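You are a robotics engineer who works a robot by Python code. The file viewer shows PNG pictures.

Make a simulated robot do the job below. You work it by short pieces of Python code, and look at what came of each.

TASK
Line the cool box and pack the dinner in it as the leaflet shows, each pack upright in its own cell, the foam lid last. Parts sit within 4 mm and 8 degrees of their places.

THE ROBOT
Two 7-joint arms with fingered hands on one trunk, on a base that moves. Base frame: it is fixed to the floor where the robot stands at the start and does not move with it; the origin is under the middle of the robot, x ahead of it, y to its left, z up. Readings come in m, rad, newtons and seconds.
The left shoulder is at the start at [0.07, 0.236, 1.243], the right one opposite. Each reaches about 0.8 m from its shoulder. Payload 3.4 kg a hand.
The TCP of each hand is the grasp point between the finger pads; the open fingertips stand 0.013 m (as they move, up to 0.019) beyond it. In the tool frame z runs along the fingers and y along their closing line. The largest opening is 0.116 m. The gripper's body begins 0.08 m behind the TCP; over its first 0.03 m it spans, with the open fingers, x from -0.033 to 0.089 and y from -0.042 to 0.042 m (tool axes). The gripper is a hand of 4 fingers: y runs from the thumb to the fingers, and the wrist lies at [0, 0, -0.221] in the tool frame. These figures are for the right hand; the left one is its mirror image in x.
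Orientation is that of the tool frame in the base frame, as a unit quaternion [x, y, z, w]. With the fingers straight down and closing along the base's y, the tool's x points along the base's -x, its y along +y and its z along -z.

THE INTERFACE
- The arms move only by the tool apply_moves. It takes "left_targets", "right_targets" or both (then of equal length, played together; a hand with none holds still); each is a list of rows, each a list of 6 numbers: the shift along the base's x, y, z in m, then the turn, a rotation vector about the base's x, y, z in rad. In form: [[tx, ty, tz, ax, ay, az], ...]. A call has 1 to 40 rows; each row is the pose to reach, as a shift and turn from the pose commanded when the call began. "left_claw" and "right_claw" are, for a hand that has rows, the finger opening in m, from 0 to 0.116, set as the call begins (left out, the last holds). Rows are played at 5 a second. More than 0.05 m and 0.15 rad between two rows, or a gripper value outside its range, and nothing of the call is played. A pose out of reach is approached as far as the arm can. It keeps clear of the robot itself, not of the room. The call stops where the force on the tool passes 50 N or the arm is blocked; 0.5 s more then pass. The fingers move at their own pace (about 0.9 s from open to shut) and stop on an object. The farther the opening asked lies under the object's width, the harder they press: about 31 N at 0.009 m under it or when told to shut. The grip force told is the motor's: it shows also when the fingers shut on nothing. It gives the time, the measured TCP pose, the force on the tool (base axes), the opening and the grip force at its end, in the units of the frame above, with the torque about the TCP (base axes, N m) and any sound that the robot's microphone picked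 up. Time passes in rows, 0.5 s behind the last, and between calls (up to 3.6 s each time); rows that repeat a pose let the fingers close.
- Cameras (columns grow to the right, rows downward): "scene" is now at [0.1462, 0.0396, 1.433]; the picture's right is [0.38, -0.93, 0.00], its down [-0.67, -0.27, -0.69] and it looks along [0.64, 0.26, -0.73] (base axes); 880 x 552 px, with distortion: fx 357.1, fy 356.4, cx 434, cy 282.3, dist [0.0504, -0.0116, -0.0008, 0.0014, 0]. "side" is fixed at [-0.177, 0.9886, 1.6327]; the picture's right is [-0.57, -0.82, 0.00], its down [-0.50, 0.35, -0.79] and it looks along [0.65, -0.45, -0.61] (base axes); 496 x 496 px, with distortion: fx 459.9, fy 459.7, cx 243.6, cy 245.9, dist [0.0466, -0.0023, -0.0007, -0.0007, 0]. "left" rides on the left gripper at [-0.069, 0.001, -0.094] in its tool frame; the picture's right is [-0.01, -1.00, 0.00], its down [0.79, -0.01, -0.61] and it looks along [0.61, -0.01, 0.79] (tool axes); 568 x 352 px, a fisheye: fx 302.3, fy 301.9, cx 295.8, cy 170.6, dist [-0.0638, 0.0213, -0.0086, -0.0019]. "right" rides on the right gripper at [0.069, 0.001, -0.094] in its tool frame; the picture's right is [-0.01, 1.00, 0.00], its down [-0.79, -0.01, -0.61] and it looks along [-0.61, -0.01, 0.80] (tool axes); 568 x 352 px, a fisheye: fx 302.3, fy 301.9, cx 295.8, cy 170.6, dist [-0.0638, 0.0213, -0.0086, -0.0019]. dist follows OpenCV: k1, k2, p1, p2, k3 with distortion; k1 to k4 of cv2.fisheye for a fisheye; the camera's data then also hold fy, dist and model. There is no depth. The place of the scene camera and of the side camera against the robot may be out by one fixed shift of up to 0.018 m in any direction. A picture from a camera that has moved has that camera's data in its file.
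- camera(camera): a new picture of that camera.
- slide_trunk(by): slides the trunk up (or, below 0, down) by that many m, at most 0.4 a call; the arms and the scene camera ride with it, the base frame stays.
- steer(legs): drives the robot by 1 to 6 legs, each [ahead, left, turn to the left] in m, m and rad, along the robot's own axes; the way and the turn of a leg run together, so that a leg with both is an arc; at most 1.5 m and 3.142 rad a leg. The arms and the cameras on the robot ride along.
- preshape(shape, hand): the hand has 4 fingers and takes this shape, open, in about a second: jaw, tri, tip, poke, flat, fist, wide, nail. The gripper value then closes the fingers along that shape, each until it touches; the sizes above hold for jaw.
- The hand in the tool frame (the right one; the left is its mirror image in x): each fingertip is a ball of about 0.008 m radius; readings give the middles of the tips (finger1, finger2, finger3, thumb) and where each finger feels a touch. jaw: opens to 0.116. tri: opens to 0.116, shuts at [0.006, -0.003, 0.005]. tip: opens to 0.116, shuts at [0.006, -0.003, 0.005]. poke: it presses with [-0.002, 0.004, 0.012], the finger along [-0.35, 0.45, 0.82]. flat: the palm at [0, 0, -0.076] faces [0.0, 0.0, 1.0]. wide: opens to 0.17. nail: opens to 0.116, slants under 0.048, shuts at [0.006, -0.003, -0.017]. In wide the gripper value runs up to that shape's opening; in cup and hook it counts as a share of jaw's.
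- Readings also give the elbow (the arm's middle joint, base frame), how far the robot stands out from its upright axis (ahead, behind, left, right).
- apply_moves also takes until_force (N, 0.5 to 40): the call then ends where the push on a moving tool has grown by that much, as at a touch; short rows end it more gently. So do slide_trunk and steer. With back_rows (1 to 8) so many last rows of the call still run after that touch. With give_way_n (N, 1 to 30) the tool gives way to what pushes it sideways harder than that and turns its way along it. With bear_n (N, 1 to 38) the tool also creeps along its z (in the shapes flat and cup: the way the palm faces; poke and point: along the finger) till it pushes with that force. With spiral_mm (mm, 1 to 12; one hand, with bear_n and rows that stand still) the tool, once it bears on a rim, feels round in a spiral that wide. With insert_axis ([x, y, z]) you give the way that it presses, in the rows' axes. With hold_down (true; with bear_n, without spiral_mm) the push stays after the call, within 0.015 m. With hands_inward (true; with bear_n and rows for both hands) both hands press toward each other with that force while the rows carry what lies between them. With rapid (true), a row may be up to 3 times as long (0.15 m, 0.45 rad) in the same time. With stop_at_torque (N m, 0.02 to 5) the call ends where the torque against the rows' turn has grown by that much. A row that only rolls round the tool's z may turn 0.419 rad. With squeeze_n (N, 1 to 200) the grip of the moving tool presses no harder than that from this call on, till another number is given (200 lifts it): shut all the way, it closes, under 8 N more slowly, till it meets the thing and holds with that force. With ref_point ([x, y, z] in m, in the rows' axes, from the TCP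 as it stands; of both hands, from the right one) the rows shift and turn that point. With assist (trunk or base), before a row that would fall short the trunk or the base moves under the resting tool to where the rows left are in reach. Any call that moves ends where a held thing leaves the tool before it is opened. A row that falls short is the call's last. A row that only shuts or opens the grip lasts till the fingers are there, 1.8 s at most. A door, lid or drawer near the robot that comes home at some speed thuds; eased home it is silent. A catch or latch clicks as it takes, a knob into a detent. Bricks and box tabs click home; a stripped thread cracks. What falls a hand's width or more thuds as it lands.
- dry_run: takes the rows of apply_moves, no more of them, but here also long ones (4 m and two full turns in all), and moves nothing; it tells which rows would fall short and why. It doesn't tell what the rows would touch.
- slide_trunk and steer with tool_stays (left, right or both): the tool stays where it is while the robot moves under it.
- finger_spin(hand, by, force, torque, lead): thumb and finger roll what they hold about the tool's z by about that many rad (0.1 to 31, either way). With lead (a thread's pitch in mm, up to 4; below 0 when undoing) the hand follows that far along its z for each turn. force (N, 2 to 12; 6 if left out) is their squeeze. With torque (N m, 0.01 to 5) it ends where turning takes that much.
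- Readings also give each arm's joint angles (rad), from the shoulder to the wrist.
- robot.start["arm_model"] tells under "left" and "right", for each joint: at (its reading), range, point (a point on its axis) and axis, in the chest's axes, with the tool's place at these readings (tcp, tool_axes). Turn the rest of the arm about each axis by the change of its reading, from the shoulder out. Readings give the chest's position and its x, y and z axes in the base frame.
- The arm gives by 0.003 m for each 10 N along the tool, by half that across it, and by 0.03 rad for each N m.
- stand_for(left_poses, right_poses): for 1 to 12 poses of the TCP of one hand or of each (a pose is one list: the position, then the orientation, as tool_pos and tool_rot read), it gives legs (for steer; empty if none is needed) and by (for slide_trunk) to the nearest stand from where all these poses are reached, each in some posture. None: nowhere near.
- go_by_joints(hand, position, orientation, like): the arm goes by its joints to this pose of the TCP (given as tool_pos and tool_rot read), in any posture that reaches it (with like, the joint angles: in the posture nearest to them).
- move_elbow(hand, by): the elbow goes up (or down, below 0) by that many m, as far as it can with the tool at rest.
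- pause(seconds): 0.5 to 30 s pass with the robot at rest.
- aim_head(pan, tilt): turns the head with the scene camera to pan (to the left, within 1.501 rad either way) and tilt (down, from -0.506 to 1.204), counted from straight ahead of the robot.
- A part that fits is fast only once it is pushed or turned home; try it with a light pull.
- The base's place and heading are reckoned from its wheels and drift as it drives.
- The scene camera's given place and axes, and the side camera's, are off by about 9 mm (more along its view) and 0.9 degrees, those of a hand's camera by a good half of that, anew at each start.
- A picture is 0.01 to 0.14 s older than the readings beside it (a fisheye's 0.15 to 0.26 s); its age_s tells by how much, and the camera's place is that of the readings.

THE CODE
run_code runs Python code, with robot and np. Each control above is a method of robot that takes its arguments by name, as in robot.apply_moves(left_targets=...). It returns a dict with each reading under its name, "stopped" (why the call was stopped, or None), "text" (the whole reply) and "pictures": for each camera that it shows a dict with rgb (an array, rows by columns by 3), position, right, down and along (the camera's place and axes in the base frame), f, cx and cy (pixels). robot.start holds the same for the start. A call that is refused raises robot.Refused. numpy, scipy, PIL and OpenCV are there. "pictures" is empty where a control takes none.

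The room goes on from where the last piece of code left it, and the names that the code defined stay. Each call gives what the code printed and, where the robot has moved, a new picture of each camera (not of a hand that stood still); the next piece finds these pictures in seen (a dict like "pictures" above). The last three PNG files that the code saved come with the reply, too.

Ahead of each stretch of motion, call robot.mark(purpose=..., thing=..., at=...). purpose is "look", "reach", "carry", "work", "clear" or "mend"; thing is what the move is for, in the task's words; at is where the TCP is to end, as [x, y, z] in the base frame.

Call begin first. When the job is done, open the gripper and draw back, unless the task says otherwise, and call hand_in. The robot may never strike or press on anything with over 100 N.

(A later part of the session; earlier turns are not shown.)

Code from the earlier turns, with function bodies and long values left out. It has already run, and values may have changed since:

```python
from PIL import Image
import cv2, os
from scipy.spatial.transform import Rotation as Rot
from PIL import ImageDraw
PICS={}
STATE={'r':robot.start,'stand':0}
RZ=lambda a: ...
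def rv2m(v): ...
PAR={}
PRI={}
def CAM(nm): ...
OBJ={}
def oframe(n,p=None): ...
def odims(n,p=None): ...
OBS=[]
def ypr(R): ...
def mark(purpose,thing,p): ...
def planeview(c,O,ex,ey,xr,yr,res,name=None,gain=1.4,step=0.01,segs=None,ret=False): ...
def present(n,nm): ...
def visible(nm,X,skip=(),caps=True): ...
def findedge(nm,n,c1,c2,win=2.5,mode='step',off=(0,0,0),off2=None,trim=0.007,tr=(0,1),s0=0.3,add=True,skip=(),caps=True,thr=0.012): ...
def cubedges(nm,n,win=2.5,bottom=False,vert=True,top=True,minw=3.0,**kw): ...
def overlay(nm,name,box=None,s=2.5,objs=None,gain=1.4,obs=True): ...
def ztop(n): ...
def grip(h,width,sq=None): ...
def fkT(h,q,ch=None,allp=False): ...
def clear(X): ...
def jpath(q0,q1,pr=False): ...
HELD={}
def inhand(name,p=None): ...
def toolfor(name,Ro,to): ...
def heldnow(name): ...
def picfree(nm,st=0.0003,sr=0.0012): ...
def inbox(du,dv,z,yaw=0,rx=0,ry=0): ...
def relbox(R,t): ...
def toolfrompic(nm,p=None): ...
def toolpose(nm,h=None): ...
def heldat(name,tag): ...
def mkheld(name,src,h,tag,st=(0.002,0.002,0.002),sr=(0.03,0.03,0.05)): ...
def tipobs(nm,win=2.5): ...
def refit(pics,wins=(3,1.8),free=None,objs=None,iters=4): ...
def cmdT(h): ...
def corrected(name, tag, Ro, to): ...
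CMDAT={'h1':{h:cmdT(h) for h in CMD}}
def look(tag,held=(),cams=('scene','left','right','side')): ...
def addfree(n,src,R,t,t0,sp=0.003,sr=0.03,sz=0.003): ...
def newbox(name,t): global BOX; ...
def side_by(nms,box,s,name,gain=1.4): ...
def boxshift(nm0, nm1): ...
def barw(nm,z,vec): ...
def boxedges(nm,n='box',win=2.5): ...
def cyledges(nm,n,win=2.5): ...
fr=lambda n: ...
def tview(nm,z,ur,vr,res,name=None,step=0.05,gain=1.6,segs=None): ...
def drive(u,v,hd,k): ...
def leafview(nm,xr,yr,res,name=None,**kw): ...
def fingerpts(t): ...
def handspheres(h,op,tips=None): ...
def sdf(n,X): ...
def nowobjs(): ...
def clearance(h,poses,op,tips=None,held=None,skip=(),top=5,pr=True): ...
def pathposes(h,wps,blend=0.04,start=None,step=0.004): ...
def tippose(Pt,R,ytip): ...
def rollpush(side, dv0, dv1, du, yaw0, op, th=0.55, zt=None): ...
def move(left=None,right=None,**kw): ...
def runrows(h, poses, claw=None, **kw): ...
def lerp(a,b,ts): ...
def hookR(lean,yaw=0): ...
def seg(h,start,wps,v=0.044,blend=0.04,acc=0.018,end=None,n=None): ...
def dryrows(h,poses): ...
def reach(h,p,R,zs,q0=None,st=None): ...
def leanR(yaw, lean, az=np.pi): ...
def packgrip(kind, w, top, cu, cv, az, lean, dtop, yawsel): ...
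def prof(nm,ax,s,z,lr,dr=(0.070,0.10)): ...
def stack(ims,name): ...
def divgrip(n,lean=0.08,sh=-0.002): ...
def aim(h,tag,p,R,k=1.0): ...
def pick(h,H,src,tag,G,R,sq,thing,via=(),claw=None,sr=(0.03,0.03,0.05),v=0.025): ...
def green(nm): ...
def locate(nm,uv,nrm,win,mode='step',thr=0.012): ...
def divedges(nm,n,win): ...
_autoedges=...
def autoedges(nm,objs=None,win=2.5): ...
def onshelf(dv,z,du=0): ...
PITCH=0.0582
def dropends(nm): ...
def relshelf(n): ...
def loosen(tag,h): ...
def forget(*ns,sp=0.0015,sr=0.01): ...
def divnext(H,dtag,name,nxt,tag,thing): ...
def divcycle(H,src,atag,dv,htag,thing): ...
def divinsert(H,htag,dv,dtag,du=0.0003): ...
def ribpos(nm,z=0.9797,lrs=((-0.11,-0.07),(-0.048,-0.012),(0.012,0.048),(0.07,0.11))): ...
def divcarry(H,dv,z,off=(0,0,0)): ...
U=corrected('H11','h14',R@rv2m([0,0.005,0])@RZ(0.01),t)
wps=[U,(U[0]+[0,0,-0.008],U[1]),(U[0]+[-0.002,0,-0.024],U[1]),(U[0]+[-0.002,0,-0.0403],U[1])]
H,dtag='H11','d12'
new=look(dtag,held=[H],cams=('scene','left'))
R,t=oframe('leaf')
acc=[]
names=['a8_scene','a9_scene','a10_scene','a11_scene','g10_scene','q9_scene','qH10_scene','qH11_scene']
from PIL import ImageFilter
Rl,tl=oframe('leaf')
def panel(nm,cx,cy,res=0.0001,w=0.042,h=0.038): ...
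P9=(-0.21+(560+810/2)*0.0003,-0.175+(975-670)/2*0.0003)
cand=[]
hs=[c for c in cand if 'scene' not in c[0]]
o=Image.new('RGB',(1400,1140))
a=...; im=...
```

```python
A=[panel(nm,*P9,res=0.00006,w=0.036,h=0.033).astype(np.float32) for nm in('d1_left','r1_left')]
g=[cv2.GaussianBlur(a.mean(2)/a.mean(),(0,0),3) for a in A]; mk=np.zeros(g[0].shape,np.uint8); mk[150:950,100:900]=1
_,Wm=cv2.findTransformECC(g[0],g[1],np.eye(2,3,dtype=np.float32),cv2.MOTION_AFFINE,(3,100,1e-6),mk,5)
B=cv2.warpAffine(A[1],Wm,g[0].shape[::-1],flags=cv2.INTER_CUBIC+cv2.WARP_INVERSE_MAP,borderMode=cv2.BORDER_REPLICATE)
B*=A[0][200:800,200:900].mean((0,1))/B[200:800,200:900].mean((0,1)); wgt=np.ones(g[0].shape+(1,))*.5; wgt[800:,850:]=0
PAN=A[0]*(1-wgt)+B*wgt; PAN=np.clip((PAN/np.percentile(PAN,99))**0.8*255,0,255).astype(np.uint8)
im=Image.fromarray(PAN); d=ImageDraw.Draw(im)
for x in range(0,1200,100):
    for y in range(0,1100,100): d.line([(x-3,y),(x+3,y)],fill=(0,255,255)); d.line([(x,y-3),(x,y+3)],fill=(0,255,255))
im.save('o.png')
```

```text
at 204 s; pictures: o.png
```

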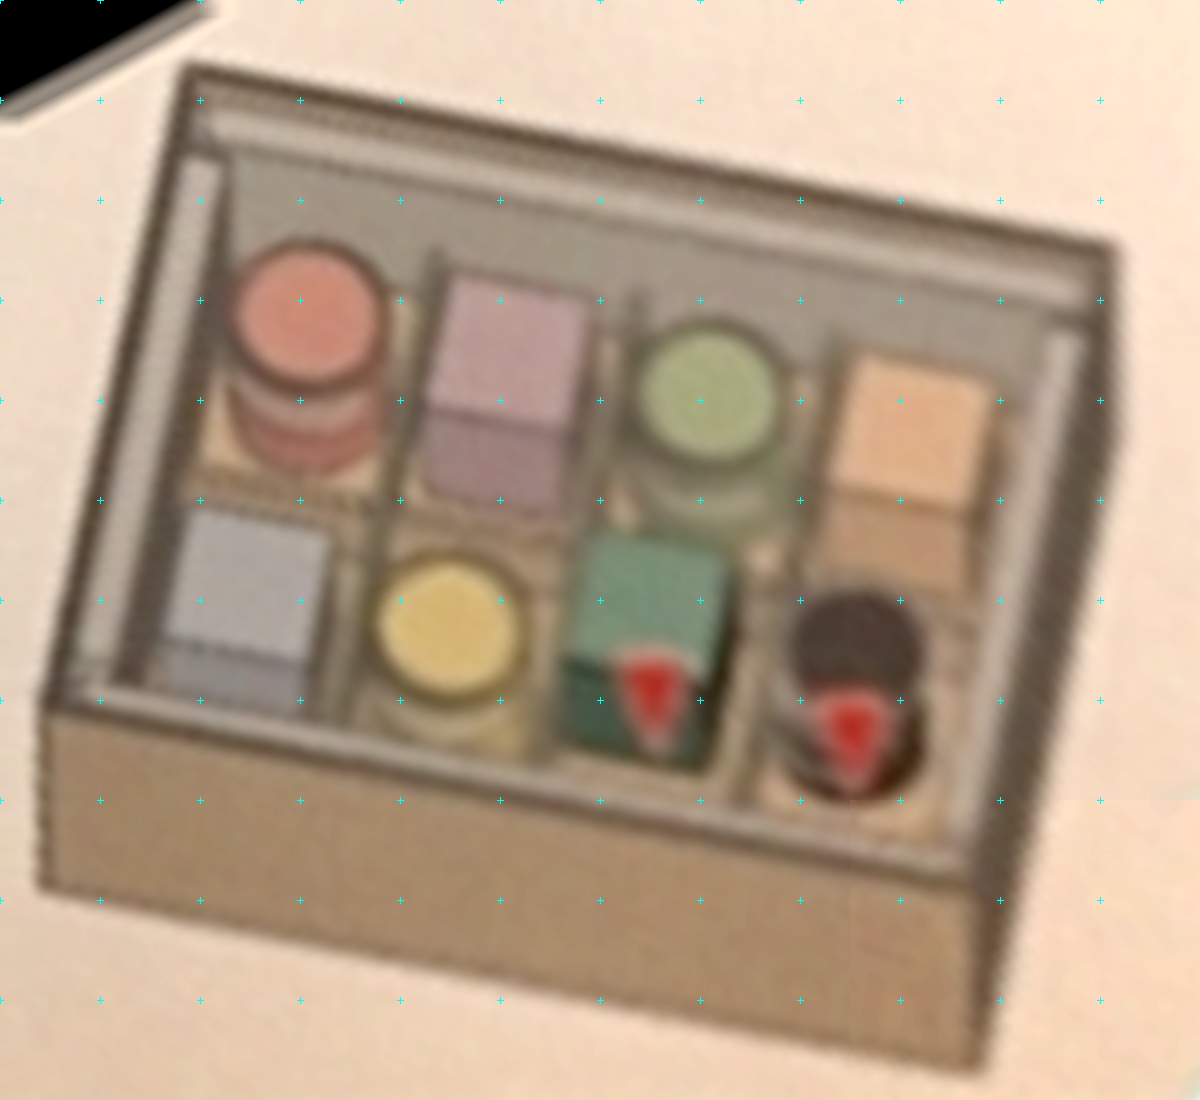

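```python
R_,t_=oframe('H11@d12'); t_=t_.copy(); t_[2]=ztop('shelfB')
def ppose(n,az,lean,dtop,yawsel):
    d=odims(n); kind='cyl' if OBJ[n]['kind']=='cyl' else 'box'; t=oframe(n)[1]
    return packgrip(kind,0.046 if kind=='cyl' else 0.042,ztop(n),t[0],t[1],az,lean,dtop,yawsel)
Gm,Rm,opm=ppose('milk',PAR['milk.yaw']+np.pi/2,0,0.012,-1); print(Gm,ypr(Rm),opm)
p0,R0=cmdT('left')
wps=[(p0+[0,0,0.105],R0),(np.array([0.62,0.55,1.09]),Rm),(Gm+[0,0,0.11],Rm),(Gm+[0,0,0.055],Rm)]; bl=[0.04,0.08,0.04]
c=clearance('left',pathposes('left',wps,blend=bl),0.016)
r=move(left=wps+[(Gm,Rm)],blend=bl+[0.001],dry=True)
if 'every row is in reach' in r['text']:
    mark('clear','third divider',wps[0][0])
    r=move(left=wps,blend=bl,lclaw=0.016,acc=0.012)
    addfree('divL','div1',RZ(Rot.from_matrix(R_).as_euler('xyz')[2]),t_,r['clock']-0.1,sp=0.0015,sz=0.001); PRI['divL.ry']=(0,0.004)
    new=look('a12',cams=('scene','left','side')); loosen('a12','left'); forget('shelfB','ribB','divR','divM')
    for n in('divR','divM'): PAR[n+'.u']=PAR['shelfB.u']; PRI[n+'.u']=(PAR[n+'.u'],0.0005)
    refit(new,free=lambda n:n.startswith('a12_') or n in('shelfB.u','shelfB.yaw') or n.split('.')[0] in('divL','divM','divR','milk','corn'))
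    for n in('shelfB','divL','divM','divR'): print(n,relbox(*oframe(n)))
    print(ribpos('a12_scene'))
    for n in('milk','corn'): print(n,np.round(oframe(n)[1],4),round(PAR[n+'.yaw'],4),odims(n))
    print(cmdT('left')[0],toolfrompic('a12_left')[0])
    overlay('a12_left','o.png',s=2.4,obs=True,gain=1.8); overlay('a12_scene','o2.png',box=(355,240,595,400),s=5,obs=True,objs=['shelfB','ribB','divL','divM','divR'],gain=1.8)
```

```text
[0.6596 0.6941 0.9652] [0.1533 0.     0.    ] 0.039
  clear mm: linL 2.4 ribB 2.5 shelfB 12.9 box 15.4 divM 18.4
19 rows: every row is in reach
left fingertips at the last pose, as now bent (base frame): [[0.444, 0.866, 0.962], [0.41, 0.848, 0.961], [0.416, 0.836, 0.962], [0.45, 0.853, 0.962]]
t=208.7 stopped=None
 left uvz=[0.6603 0.6927 1.0217] ypr=[ 0.1522 -0.0037  0.0043] F=[1.0, 0.8, -1.4] M=[-0.01, -0.02, 0.03] open=0.0165 grip=0.0 q=[ 1.38  1.09 -1.46  1.   -1.62  1.47 -1.52] 
 chest z 1.3021 | left joints allow a turn about the tool's z of: [1.396, -4.538]
a12_scene 296 rms 0.35 | a12_left 29 rms 0.41 | a12_side 88 rms 0.45 | 
shelfB (array([0.0003, 0.0004, 0.9415]), array([0.   , 0.   , 0.003]))
divL (array([0.0003, 0.0594, 0.9444]), array([-0.0017,  0.    , -0.0199]))
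divM (array([0.0006, 0.0007, 0.9443]), array([-0.0092,  0.    ,  0.0023]))
divR (array([ 0.0006, -0.0572,  0.9446]), array([-0.0052,  0.0002, -0.0089]))
[0.5 0.3 0.6 0.4]
milk [0.6597 0.6941 0.9076] 0.1354 [0.0404 0.0418 0.0647]
corn [0.7565 0.6758 0.9076] -0.0 [0.0456 0.0456 0.0618]
[0.6596 0.6941 1.0202] [0.661  0.693  1.0225]
at 209 s; pictures: scene, left, side, o.png, o2.png
```

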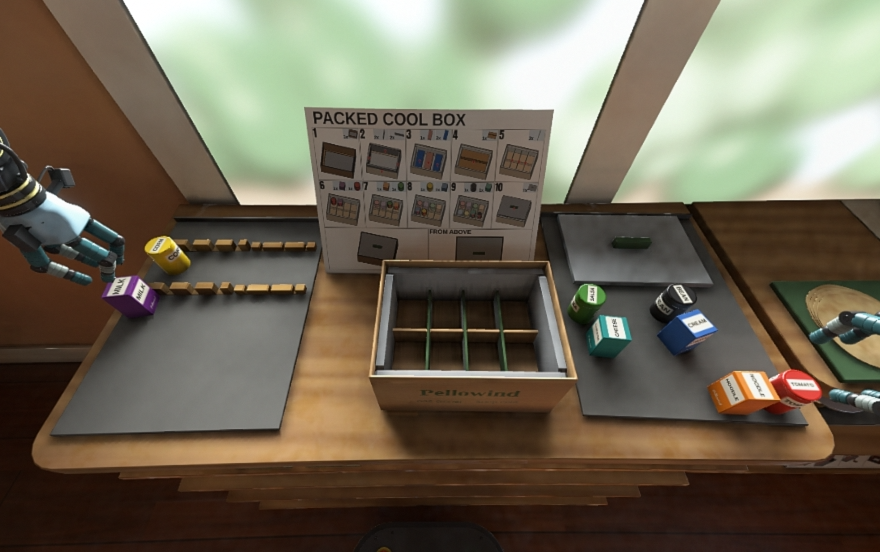

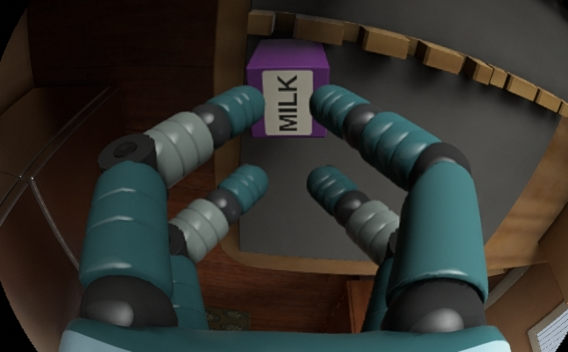

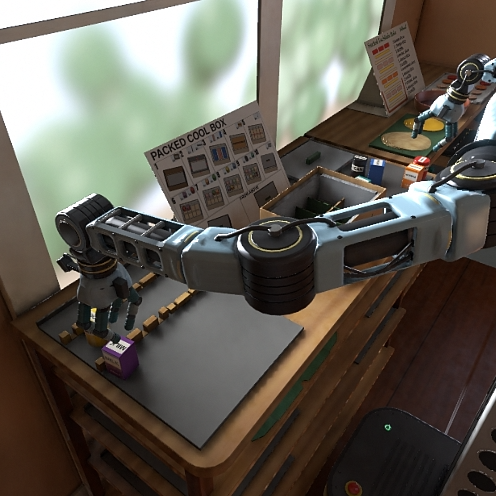

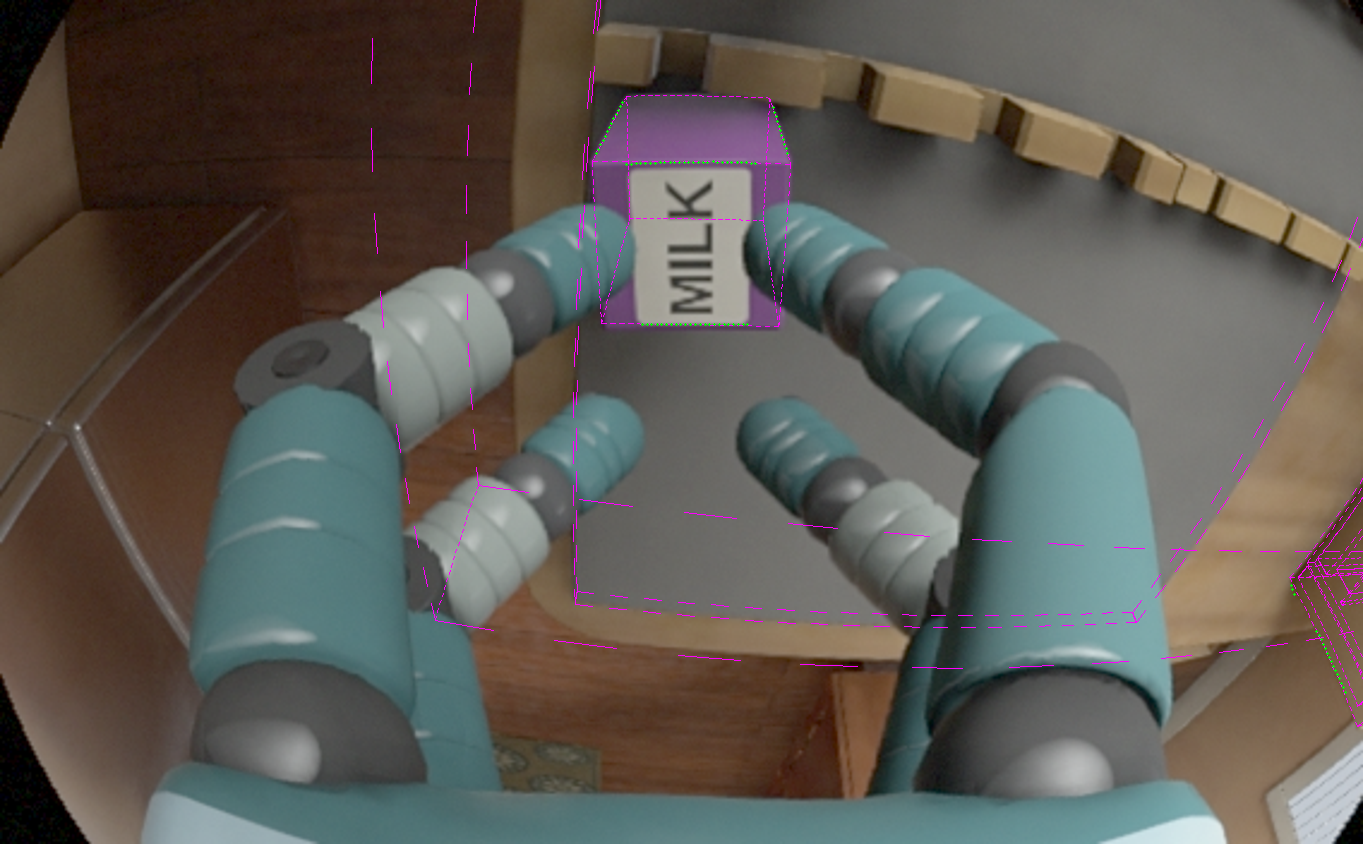

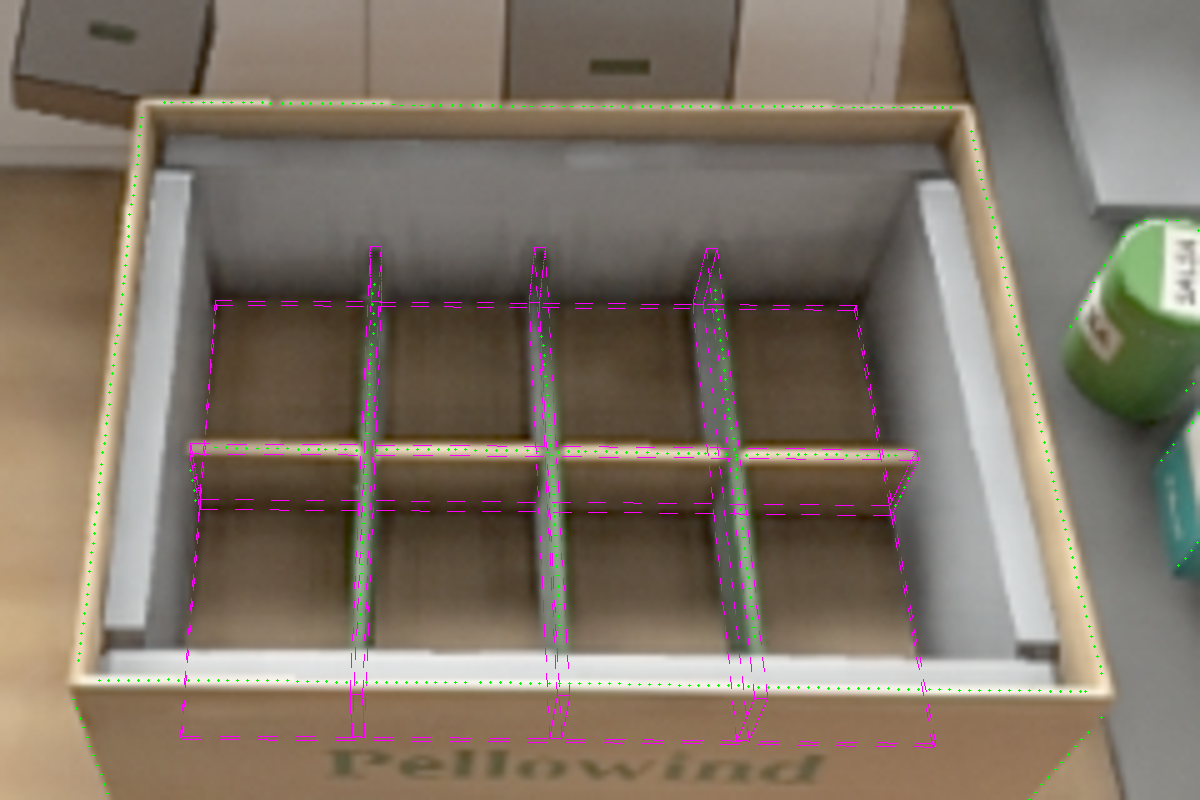

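```python
def packpick(h,H,src,atag,G,R,op,sq,thing,via=0.03):
    g=aim(h,atag,G,R); mark('reach',thing,G)
    c=clearance(h,pathposes(h,[(G+[0,0,via],R),(G,R)],blend=0.012),op)
    if min(c.values())<0.002: print('too tight'); return None
    r=move(**{h:[(g[0]+[0,0,via],R),g],h[0]+'claw':op},v=0.022,acc=0.010,end=0.007,blend=0.012)
    if r['stopped'] or np.linalg.norm(r[h+'_ft_force'])>3: print('!!!'); return None
    tg='g'+H; new=look(tg,cams=(h,)); loosen(tg,h)
    refit(new,wins=(5,3,1.8),free=lambda n:n.startswith(tg+'_'))
    mkheld(H,src,h,tg,st=(0.002,0.002,0.001),sr=(0.05,0.05,0.05)); OBJ[src]['t1']=r['clock']+0.1
    print('tcp in object',np.round(HELD[H]['tcp'],4))
    r=grip(h,0.0,sq)
    tq='q'+H; new=look(tq,held=[H],cams=(h,'scene')); loosen(tq,h)
    for k in PAR:
        if k.startswith(tq+'_'+h): PAR[k]=PAR[k.replace(tq,tg)]
    refit(new,wins=(5,3,1.8),free=lambda n:n.startswith(tq+'_') or n.startswith(H+'.'))
    print([ (k,round(PAR[k],4)) for k in PAR if k.startswith(H+'.')])
    overlay(tq+'_'+h,'o.png',s=2.2,obs=True,gain=1.6)
    return r
Gm,Rm,opm=ppose('milk',PAR['milk.yaw']+np.pi/2,0,0.012,-1)
r=packpick('left','H12','milk','a12',Gm,Rm,0.056,10,'milk')
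```

```text
clear mm: milk 7.1 corn 43.3 tray 44.7 trL 44.7 leaf 271.9
t=210.2 stopped=None
 left uvz=[0.6591 0.6919 0.9647] ypr=[ 0.1337 -0.0058  0.0025] F=[-0.1, -0.4, 0.6] M=[0.0, 0.0, 0.04] open=0.0552 grip=0.1 q=[ 1.26  1.03 -1.48  0.92 -1.6   1.35 -1.56] 
 chest z 1.3021 | left joints allow a turn about the tool's z of: [1.396, -4.538]
gH12_left 27 rms 0.33 | 
tcp in object [-0.0006 -0.001   0.0555]
t=211.5 stopped=None
 left uvz=[0.6589 0.6921 0.9643] ypr=[ 0.1337 -0.0058  0.0025] F=[-0.9, 0.0, -0.2] M=[-0.02, 0.0, 0.01] open=0.0374 grip=10.1 q=[ 1.26  1.03 -1.48  0.92 -1.6   1.35 -1.56] 
 chest z 1.3020 | left_mean force: [-0.03, 0.12, 0.24] ; left_touch: [[-0.0196, 0.0222, 0.0053], [0.0186, 0.0206, 0.0051], [0.0196, -0.0207, 0.0049], [-0.0194, -0.0201, 0.0042]] ; right_mean force: [0.03, -0.18, 0.08] ; left joints allow a turn about the tool's z of: [1.396, -4.538]
 tips [[-0.0196, 0.0274, 0.0058], [0.0189, 0.0272, 0.0043], [0.0187, -0.0256, 0.0052], [-0.0193, -0.0263, 0.0046]]
qH12_left 39 rms 0.45 | qH12_scene 287 rms 0.36 | 
[('H12.dx', np.float64(-0.0014)), ('H12.ax', np.float64(0.006)), ('H12.dy', np.float64(-0.0007)), ('H12.ay', np.float64(-0.0434)), ('H12.dz', np.float64(-0.0016)), ('H12.az', np.float64(0.0039))]
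at 212 s; pictures: scene, left, side, o.png
```

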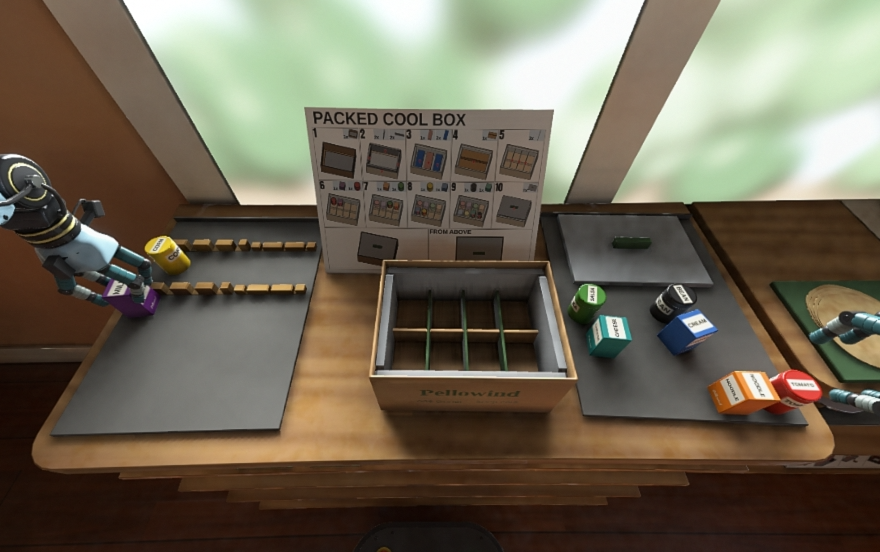

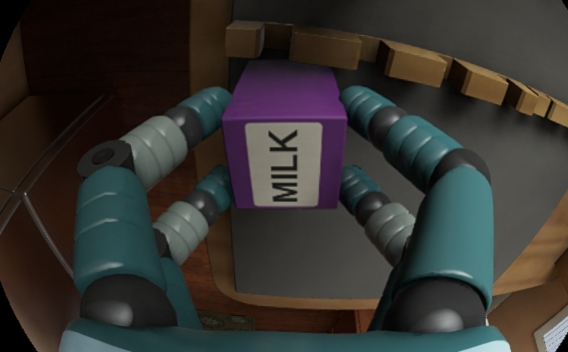

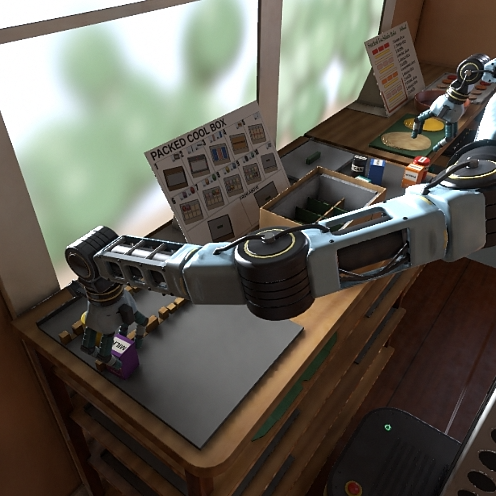

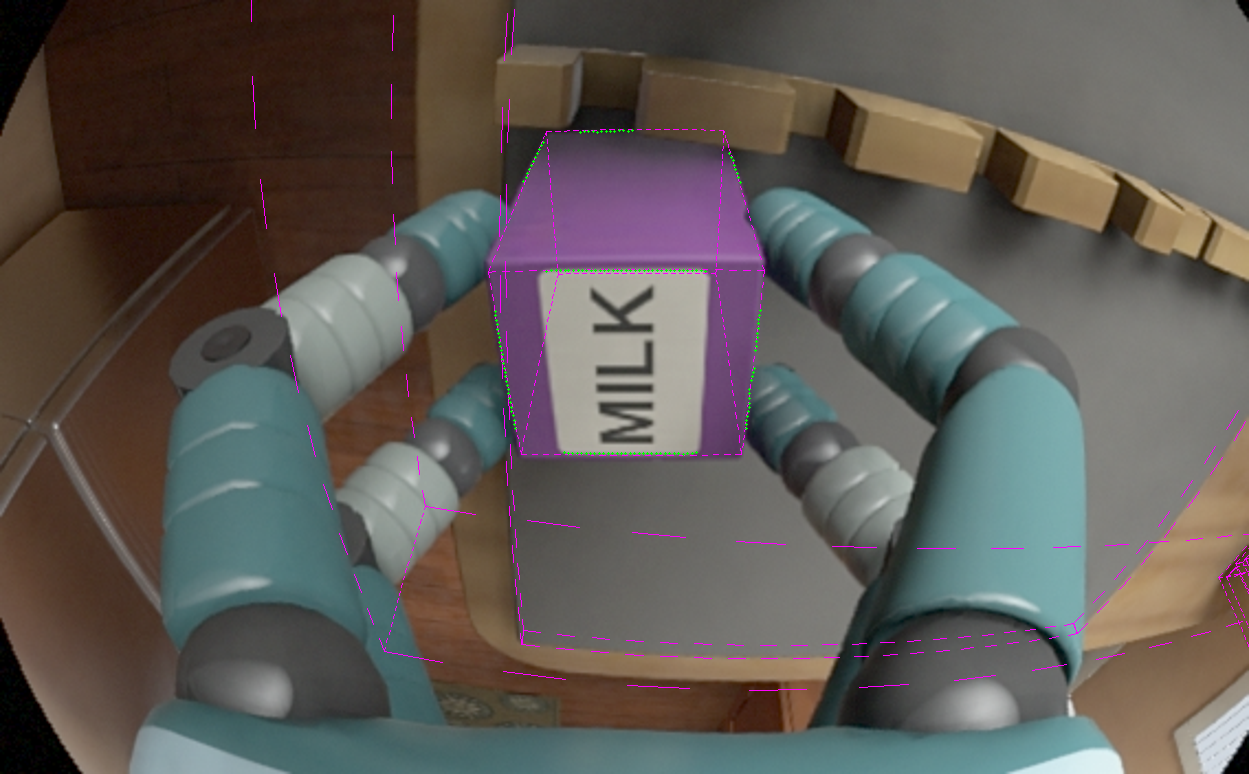

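```python
print(OBJ['milk'],OBJ['corn'])
ims=[]
for nm,ob in(('gH12_left','milk'),('a12_left','milk'),('a8_right','noodle'),('r5_right','cream'),('r7_right','noodle'),('h7_right','cheese'),('a8_right','tomato'),('r6_right','salsa')):
    R,t=oframe(ob); t=t+R[:,2]*odims(ob)[2]; im=planeview(CAM(nm),t,-R[:,1],-R[:,0],(-0.028,0.028),(-0.028,0.028),0.00016,gain=1.4,step=0.01); ImageDraw.Draw(im).text((100,335),nm+' '+ob,fill=(0,255,255)); ims.append(im)
o=Image.new('RGB',(1410,705))
for i,im in enumerate(ims): o.paste(im,((i%4)*353,(i//4)*353))
o.save('o.png')
```

```text
{'dims': ('pk.A', 'pk.B', 'pk.H'), 'z0': <function <lambda> at 0x7f77c7f00fe0>, 'kind': 'cub', 't1': 210.29999999999998} {'dims': ('can.D', 'can.D', 'can.H'), 'z0': <function <lambda> at 0x7f77c7f00fe0>, 'kind': 'cyl'}
at 212 s; pictures: o.png
```

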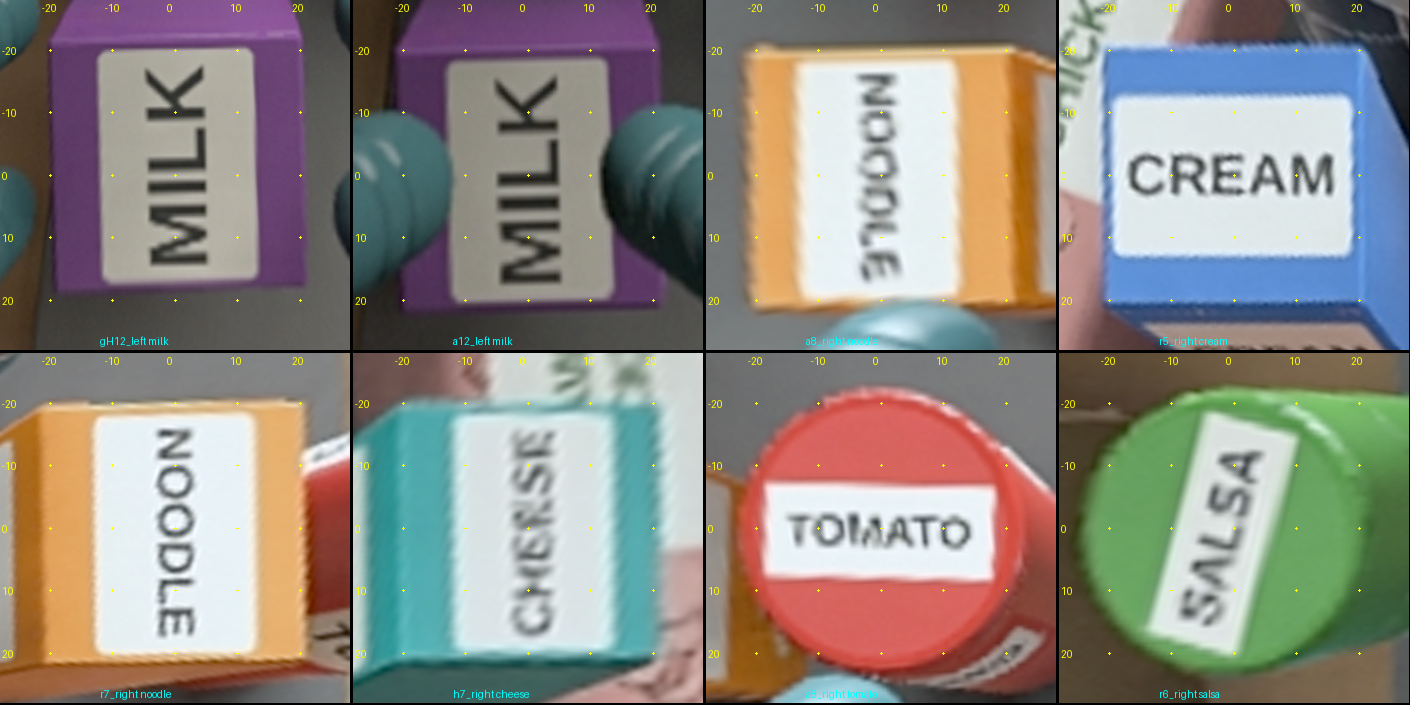

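```python
PAR['pk.A']=PAR['pk.B']=0.042; PRI['pk.A']=PRI['pk.B']=(0.042,0.0001)
for n,a in(('milk',0),('noodle',0),('cheese',0),('cream',1)): OBJ[n]['lab']=a
for n in OBJ:
    if n.startswith('H12@'): OBJ[n]['lab']=0
def cartonedges(nm,n,win):
    a=OBJ[n]['lab']; R,t=oframe(n); c=CAM(nm); cl=(c['position']-t)@R; d=odims(n); px=c['f']/np.linalg.norm(cl-[0,0,d[2]])
    cubedges(nm,n,win,top=False,vert=True,bottom=False)
    if cl[2]<d[2]+0.02: return
    hl=np.array([0.01925,0.013]) if a==0 else np.array([0.013,0.01925])
    if px<1.0:   # far cameras: long label edges and carton sides only
        for s in(-1,1):
            o1=np.zeros(3); o2=np.zeros(3); o1[1-a]=o2[1-a]=s*hl[1-a]; o1[a]=-hl[a]; o2[a]=hl[a]
            findedge(nm,n,(0,0,1),(0,0,1),min(win,1.5),off=tuple(o1),off2=tuple(o2),trim=0.004,s0=0.5)
        return
    for ax in(0,1):
        for s in(-1,1):
            o1=np.zeros(3); o2=np.zeros(3); o1[ax]=o2[ax]=s*hl[ax]; o1[1-ax]=-hl[1-ax]; o2[1-ax]=hl[1-ax]
            findedge(nm,n,(0,0,1),(0,0,1),min(win*1.5,px*0.0035),off=tuple(o1),off2=tuple(o2),trim=0.003,thr=0.03)
def autoedges(nm,objs=None,win=2.5):
    objs=objs or [n for n in OBJ if present(n,nm)]
    dv=[n for n in objs if OBJ[n]['dims'][0]=='div.L']; ca=[n for n in objs if 'lab' in OBJ[n]]; rest=[n for n in objs if n not in dv+ca]
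    if rest: _autoedges(nm,rest,win)
    OBS[:]=[o for o in OBS if not(o.get('auto') and o['pic']==nm and o['obj'] in dv+ca)]
    for n in dv:
        if not OBJ[n].get('noedge'): divedges(nm,n,win)
    for n in ca:
        if not OBJ[n].get('noedge'): cartonedges(nm,n,win)
for k in PAR:
    if k.startswith('gH12_left') or k.startswith('qH12_left') or k.startswith('a12_left'): PAR[k]=0
OBS[:]=[o for o in OBS if o.get('obj') not in('milk','noodle','cheese','cream') and not o.get('obj','').startswith('H12')]
PL=['a12_left','a12_scene','a12_side','gH12_left','a11_left','a10_left','a9_left','a11_side','a11_scene']
refit(PL,wins=(3,2.5,1.8),free=lambda n:n.startswith('a12_left') or n.startswith('gH12_') or n.startswith('milk.') or n=='pk.H')
print(np.round(oframe('milk')[1],4),PAR['milk.yaw'],odims('milk'),toolfrompic('gH12_left')[0],toolfrompic('a12_left')[0])
mkheld('H12','milk','left','gH12',st=(0.001,0.002,0.0007),sr=(0.03,0.015,0.05)); print(HELD['H12']['tcp'])
for k in PAR:
    if k.startswith('qH12_left'): PAR[k]=PAR[k.replace('qH12','gH12')]
refit(['qH12_left','qH12_scene'],wins=(3,1.8),free=lambda n:n.startswith('qH12_') or n.startswith('H12.'))
print([ (k,round(PAR[k],4)) for k in PAR if k.startswith('H12.')])
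overlay('qH12_left','o.png',box=(150,30,420,260),s=4,obs=True,gain=1.6)
PR=['a8_right','c8_right','r7_right','r6_right','r5_right','h7_right','g8_right','a12_scene','r7_scene','r5_scene','h11_left','a12_side']
refit(PR,wins=(2.5,1.8),free=lambda n:n.split('.')[0] in('noodle','cheese','cream','tomato','salsa','bean'))
for n in('noodle','cheese','cream','tomato','salsa','bean'): print(n,np.round(oframe(n)[1],4),round(PAR[n+'.yaw'],3))
```

```text
a12_left 31 rms 0.29 | a12_scene 293 rms 0.32 | a12_side 88 rms 0.46 | gH12_left 39 rms 0.31 | a11_left 50 rms 0.74 | a10_left 68 rms 0.67 | a9_left 51 rms 0.79 | a11_side 108 rms 0.45 | a11_scene 301 rms 0.38 | 
[0.6592 0.6941 0.9076] 0.14476894353808462 [0.042 0.042 0.065] [0.6596 0.6933 0.9669] [0.6612 0.6933 1.0229]
[ 0.0003 -0.0008  0.0593]
qH12_left 33 rms 0.18 | qH12_scene 282 rms 0.29 | 
[('H12.dx', np.float64(-0.0003)), ('H12.ax', np.float64(-0.0021)), ('H12.dy', np.float64(-0.0003)), ('H12.ay', np.float64(-0.0055)), ('H12.dz', np.float64(0.002)), ('H12.az', np.float64(-0.003))]
a8_right 140 rms 0.51 | c8_right 174 rms 0.55 | r7_right 207 rms 0.84 | r6_right 131 rms 0.76 | r5_right 111 rms 0.41 | h7_right 131 rms 0.46 | g8_right 63 rms 1.01 | a12_scene 293 rms 0.32 | r7_scene 213 rms 0.31 | r5_scene 303 rms 0.36 | h11_left 87 rms 0.71 | a12_side 88 rms 0.52 | 
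noodle [ 0.4981 -0.3009  0.9076] -0.048
cheese [ 0.5884 -0.1315  0.9076] -0.095
cream [ 0.5985 -0.2619  0.9076] 0.354
tomato [ 0.5011 -0.3653  0.9076] 0.0
salsa [ 0.6547 -0.1119  0.9076] -0.0
bean [ 0.6566 -0.2623  0.9076] -0.0
at 212 s; pictures: o.png
```

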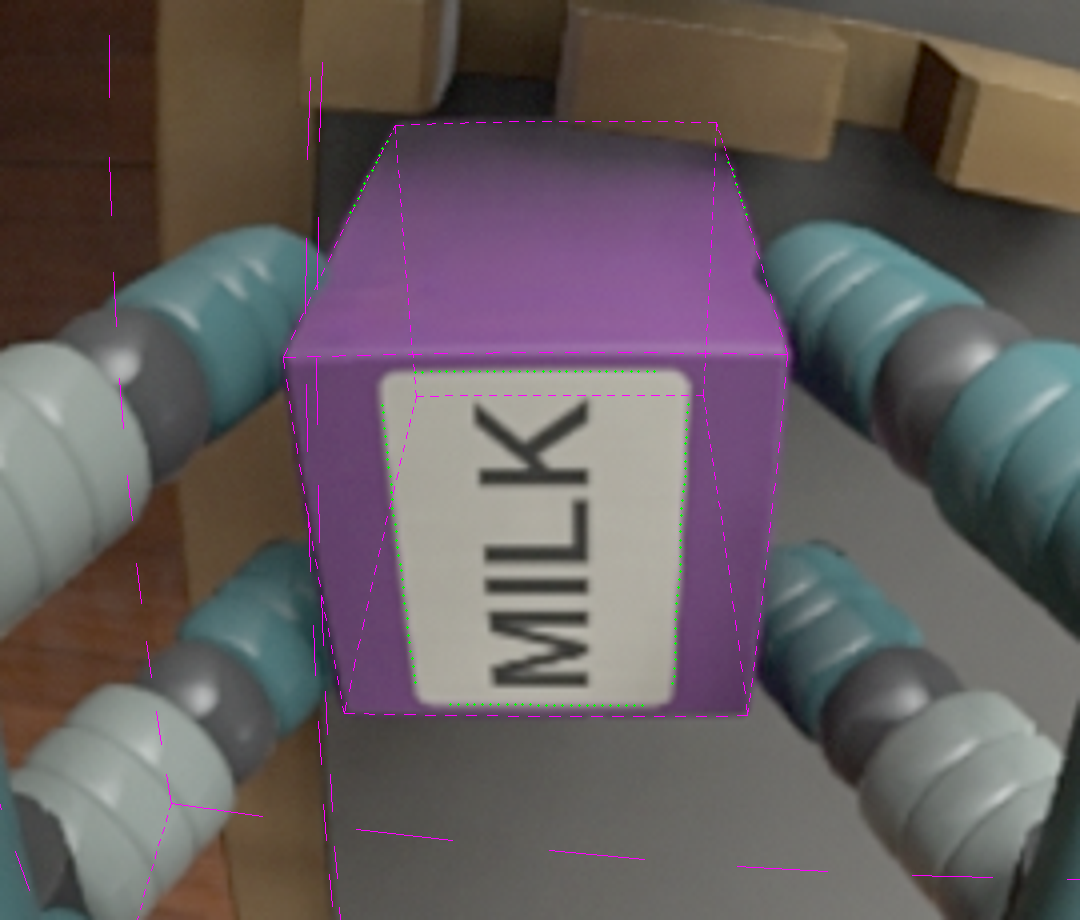

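```python
ZS=0.9444
def packcarry(h,H,tgt,zh,htag,thing,off=(0,0,0),lift=0.10,mid=None,go=True):
    R,t=tgt; t=t.copy(); t[2]=zh; Hp=toolfor(H,R,t); Hp=(Hp[0]+off,Hp[1]); p0,R0=cmdT(h)
    zt=Hp[0][2]-zh+1.052; dirn=np.r_[(p0-Hp[0])[:2],0]; dirn/=np.linalg.norm(dirn)
    w=[(np.array([p0[0],p0[1],zt+0.01]),mid or R0),(np.array([Hp[0][0],Hp[0][1],zt+0.01])+dirn*0.04,Hp[1]),(np.array([Hp[0][0],Hp[0][1],zt-0.02]),Hp[1]),Hp]; bl=[lift,0.03,0.02]
    op=STATE['r'][h+'_opening']
    c=clearance(h,pathposes(h,w,blend=bl),op,held=H,top=8)
    rows=seg(h,cmdT(h),w,blend=bl,acc=0.012,end=0.007)
    if not dryrows(h,rows) or not go: return
    if min(v for k,v in c.items() if k not in('*tray','*trL'))<0.0015: print('too tight'); return
    mark('carry',thing,Hp[0]-[0,0,zh-ZS])
    r=runrows(h,rows)
    new=look(htag,held=[H],cams=('scene',h,'side')); loosen(htag,h)
    OBS[:]=[o for o in OBS if not o.get('obj','').startswith(H+'@q')]
    for a,s in zip('xyz',(0.002,0.002,0.002)): PRI[f'{H}.d{a}']=(PAR[f'{H}.d{a}'],s); PRI[f'{H}.a{a}']=(PAR[f'{H}.a{a}'],0.04)
    refit(new,wins=(3,2.5,1.8),free=lambda n:n.startswith(htag+'_') or n.startswith(H+'.'))
    print([ (k,round(PAR[k],4)) for k in PAR if k.startswith(H+'.')]); print(relbox(*oframe(H+'@'+htag)),CMDAT[htag][h][0]-toolfrompic(htag+'_'+h)[0])
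    O_=[H+'@'+htag,'ribB','divL','divM','divR']
    overlay(htag+'_'+h,'o.png',s=2.2,obs=True,objs=O_,gain=1.8); overlay(htag+'_scene','o2.png',box=(365,250,585,390),s=5.5,obs=True,objs=O_,gain=1.8)
packcarry('left','H12',inbox(0.0417,0.0293,ZS),0.9535,'h15','milk',off=(-0.001,0.002,0))
```

```text
clear mm: *tray -2.3 *trL -2.3 *divL 4.0 *divM 7.3 *shelfB 9.1 linB 12.5 *chickB 14.5 *iceL 15.2
22 rows: every row is in reach
t=217.0 stopped=None
 left uvz=[0.6169 0.1375 1.011 ] ypr=[-0.0107 -0.0169  0.0087] F=[0.7, 0.2, -1.3] M=[0.0, -0.01, 0.0] open=0.0374 grip=10.0 q=[ 1.43  0.12 -1.61  1.33 -1.68  1.5  -0.37] 
 chest z 1.3040 | left_touch: [[-0.0183, 0.0214, 0.004], [0.0188, 0.0216, 0.0052], [0.0194, -0.0213, 0.0058], [-0.0191, -0.0197, 0.0043]] ; left joints allow a turn about the tool's z of: [2.618, -3.316]
h15_scene 249 rms 0.34 | h15_left 68 rms 0.54 | h15_side 49 rms 0.29 | 
[('H12.dx', np.float64(0.0001)), ('H12.ax', np.float64(0.0149)), ('H12.dy', np.float64(-0.0004)), ('H12.ay', np.float64(0.0035)), ('H12.dz', np.float64(0.0022)), ('H12.az', np.float64(-0.0092))]
(array([0.0413, 0.0294, 0.9527]), array([ 0.0197,  0.011 , -0.0041])) [-0.0008  0.0029  0.001 ]
at 217 s; pictures: scene, left, side, o.png, o2.png
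```

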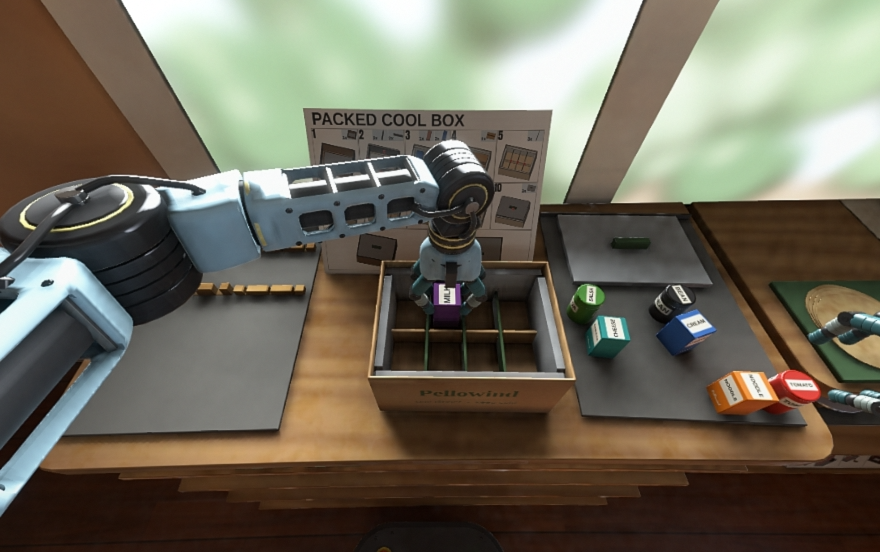

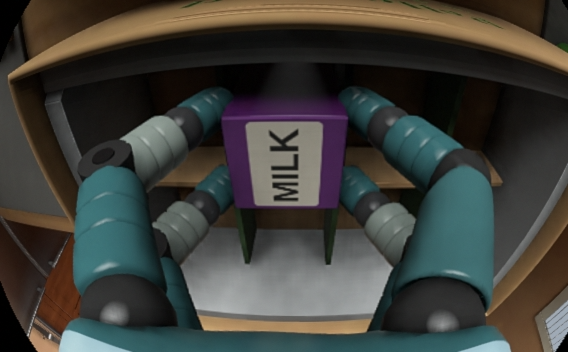

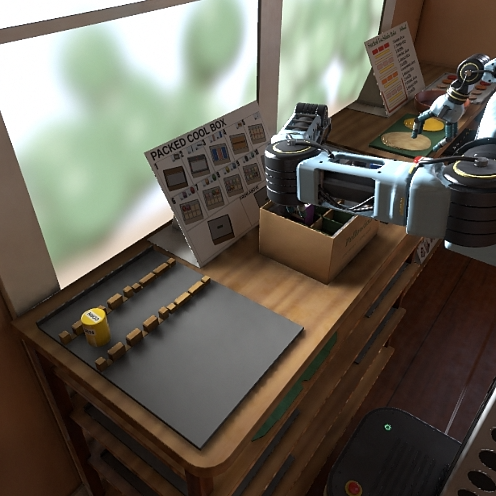

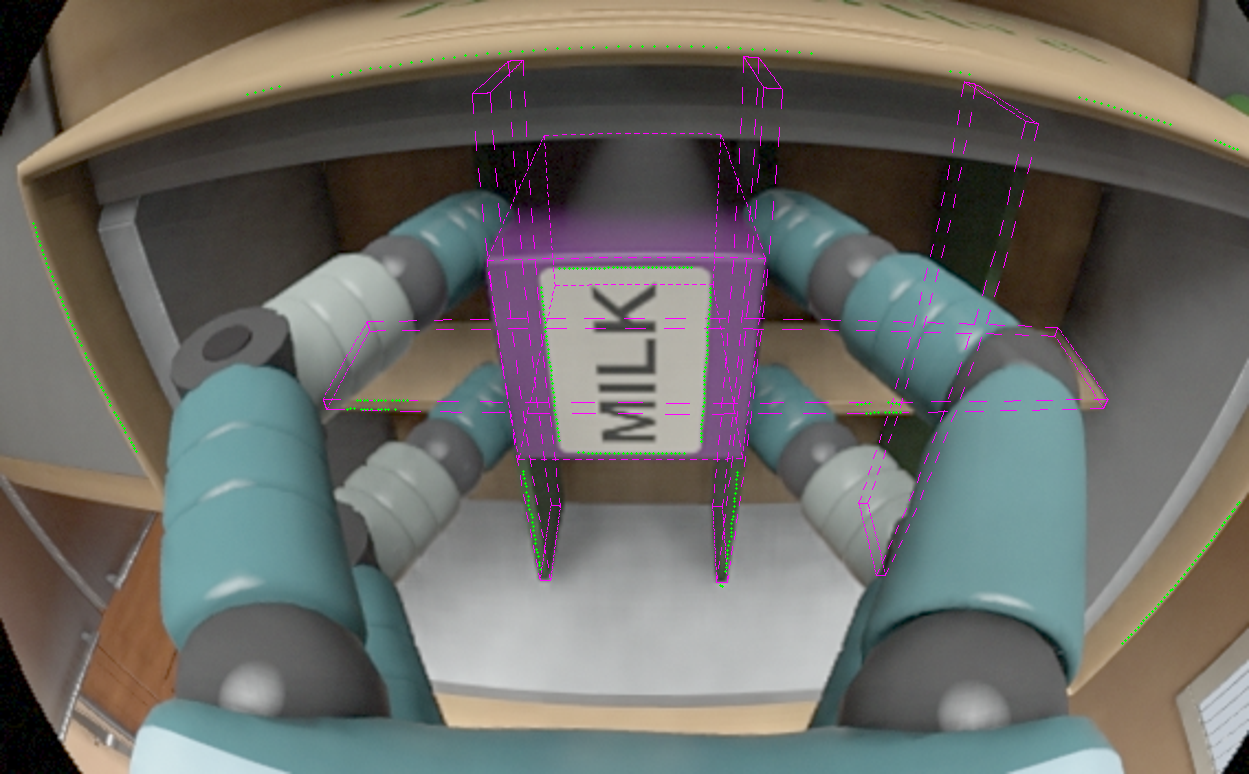

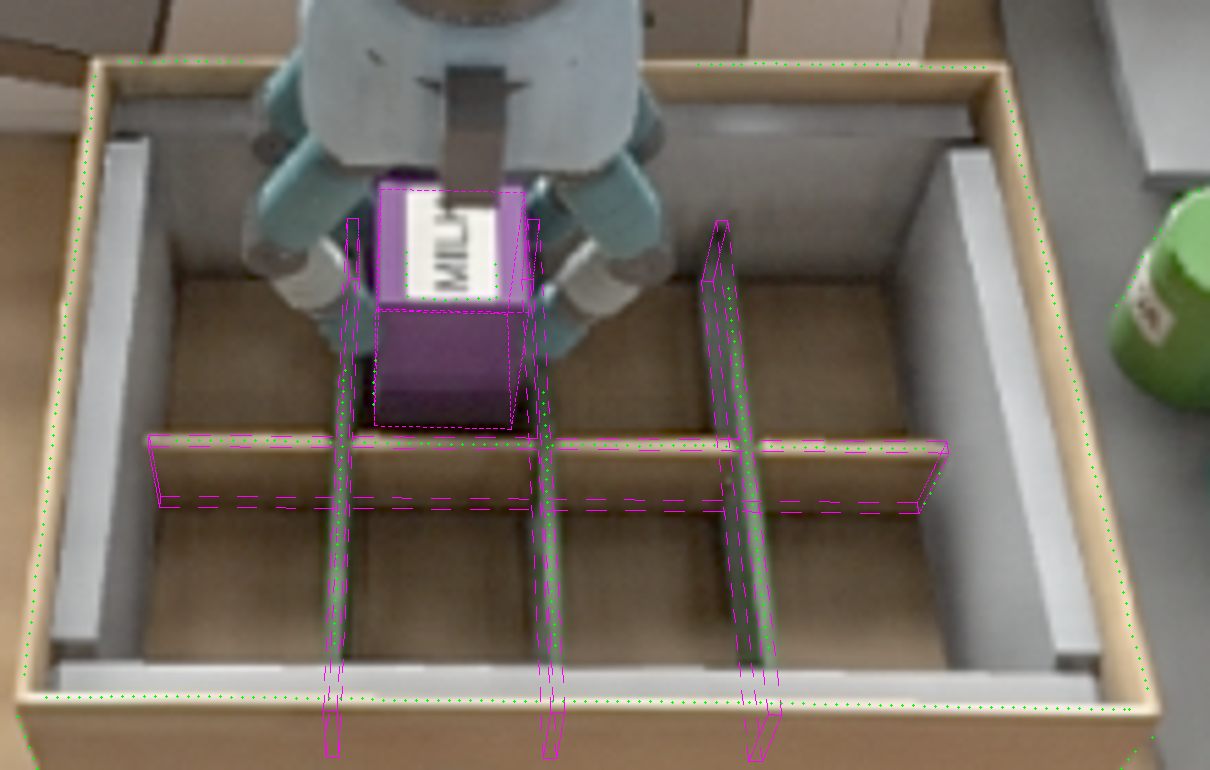

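```python
def packset(h,H,htag,tgt,dtag,k=0.6,fast=None,F=2.5):
    R,t=tgt; R0,t0=oframe(H+'@'+htag); e=Rot.from_matrix(R0@R.T).as_rotvec()
    if OBJ[HELD[H]['src']]['kind']=='cyl':
        ax=np.cross([0,0,1.],R0[:,2]); Rt=rv2m(-k*ax)@R0
    else: Rt=rv2m(e*(1-k))@R
    t=t.copy(); t[2]=ZS; D=corrected(H,htag,Rt,t); zh=t0[2]
    if fast:
        r=move(**{h:[(D[0]+[0,0,zh-ZS-0.003],D[1]),(D[0]+[0,0,fast],D[1])]},v=0.012,acc=0.006,blend=0.002)
        w=[(D[0]-[0,0,0.004],D[1])]
    else: w=[(D[0]+[0,0,min(0.004,zh-ZS-0.002)],D[1]),(D[0]-[0,0,0.004],D[1])]
    r=move(**{h:w},v=0.004,acc=0.003,blend=0.001,until_force=F)
    new=look(dtag,held=[H],cams=('scene',h)); loosen(dtag,h)
    OBS[:]=[o for o in OBS if not o.get('obj','').startswith(H+'@')]
    for a in 'xyz': PRI[f'{H}.d{a}']=(PAR[f'{H}.d{a}'],0.001); PRI[f'{H}.a{a}']=(PAR[f'{H}.a{a}'],0.02)
    refit(new,wins=(3,1.8),free=lambda n:n.startswith(dtag+'_') or n.startswith(H+'.'))
    print(relbox(*oframe(H+'@'+dtag)),r.get(h+'_touch'))
    overlay(dtag+'_'+h,'o.png',s=2.0,obs=True,objs=[H+'@'+dtag,'ribB','divL','divM','divR'],gain=1.8)
packset('left','H12','h15',inbox(0.0417,0.0293,ZS),'d13')
def cangrip(n,yaw,lx,dtop):
    # closing line level; wrist leans by lx toward the hand's -u side (yaw 0)
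    R=leanR(yaw,lx,np.pi+yaw); t=oframe(n)[1]; return np.array([t[0],t[1],ztop(n)-dtop])-R.apply([0,0,0.005]),R
for lx in(0.25,0.3,0.35,0.4):
    Gc,Rc=cangrip('corn',0.46,lx,0.016); Q=reach('left',Gc,Rc,1.303); print(lx,None if Q is None else np.round(Q[0],2),np.linalg.norm(Gc+Rc.apply([0,0,-.221])-[0.215,0.405,1.303]))
```

```text
t=218.6 stopped=stopped in row 5 (left hand): the force on the tool changed by as much as was asked; the commanded pose now lies on the row's line, as far along as the tool got
 left uvz=[0.6162 0.1382 1.0022] ypr=[-0.0106 -0.0105 -0.0024] F=[-0.2, 0.4, -0.4] M=[0.04, -0.01, 0.02] open=0.0376 grip=10.1 q=[ 1.41  0.13 -1.62  1.34 -1.7   1.47 -0.37] 
 chest z 1.3039 | left_touch: [[-0.0192, 0.0227, 0.0042], [0.0195, 0.0205, 0.0045], [0.0195, -0.0212, 0.0057], [-0.0187, -0.0195, 0.0042]] ; left joints allow a turn about the tool's z of: [2.618, -3.316] ; stopped in row 5 (left hand): the force on the tool changed by as much as was asked; the commanded pose now lies on the row's line, as far along as the tool got
d13_scene 247 rms 0.32 | d13_left 55 rms 0.46 | 
(array([0.043 , 0.0293, 0.9433]), array([ 0.0026, -0.0012,  0.0004])) [[-0.0192, 0.0227, 0.0042], [0.0195, 0.0205, 0.0045], [0.0195, -0.0212, 0.0057], [-0.0187, -0.0195, 0.0042]]
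0.25 [ 1.53  0.73 -2.2   0.65 -1.12  0.93 -1.26] 0.5648526436020836
0.3 [ 1.58  0.79 -2.23  0.78 -1.2   0.85 -1.17] 0.5550104468708917
0.35 [ 1.61  0.83 -2.26  0.89 -1.28  0.78 -1.08] 0.5455219438591635
0.4 [ 1.64  0.87 -2.29  0.98 -1.37  0.71 -0.99] 0.5364302329719901
at 219 s; pictures: scene, left, side, o.png
```

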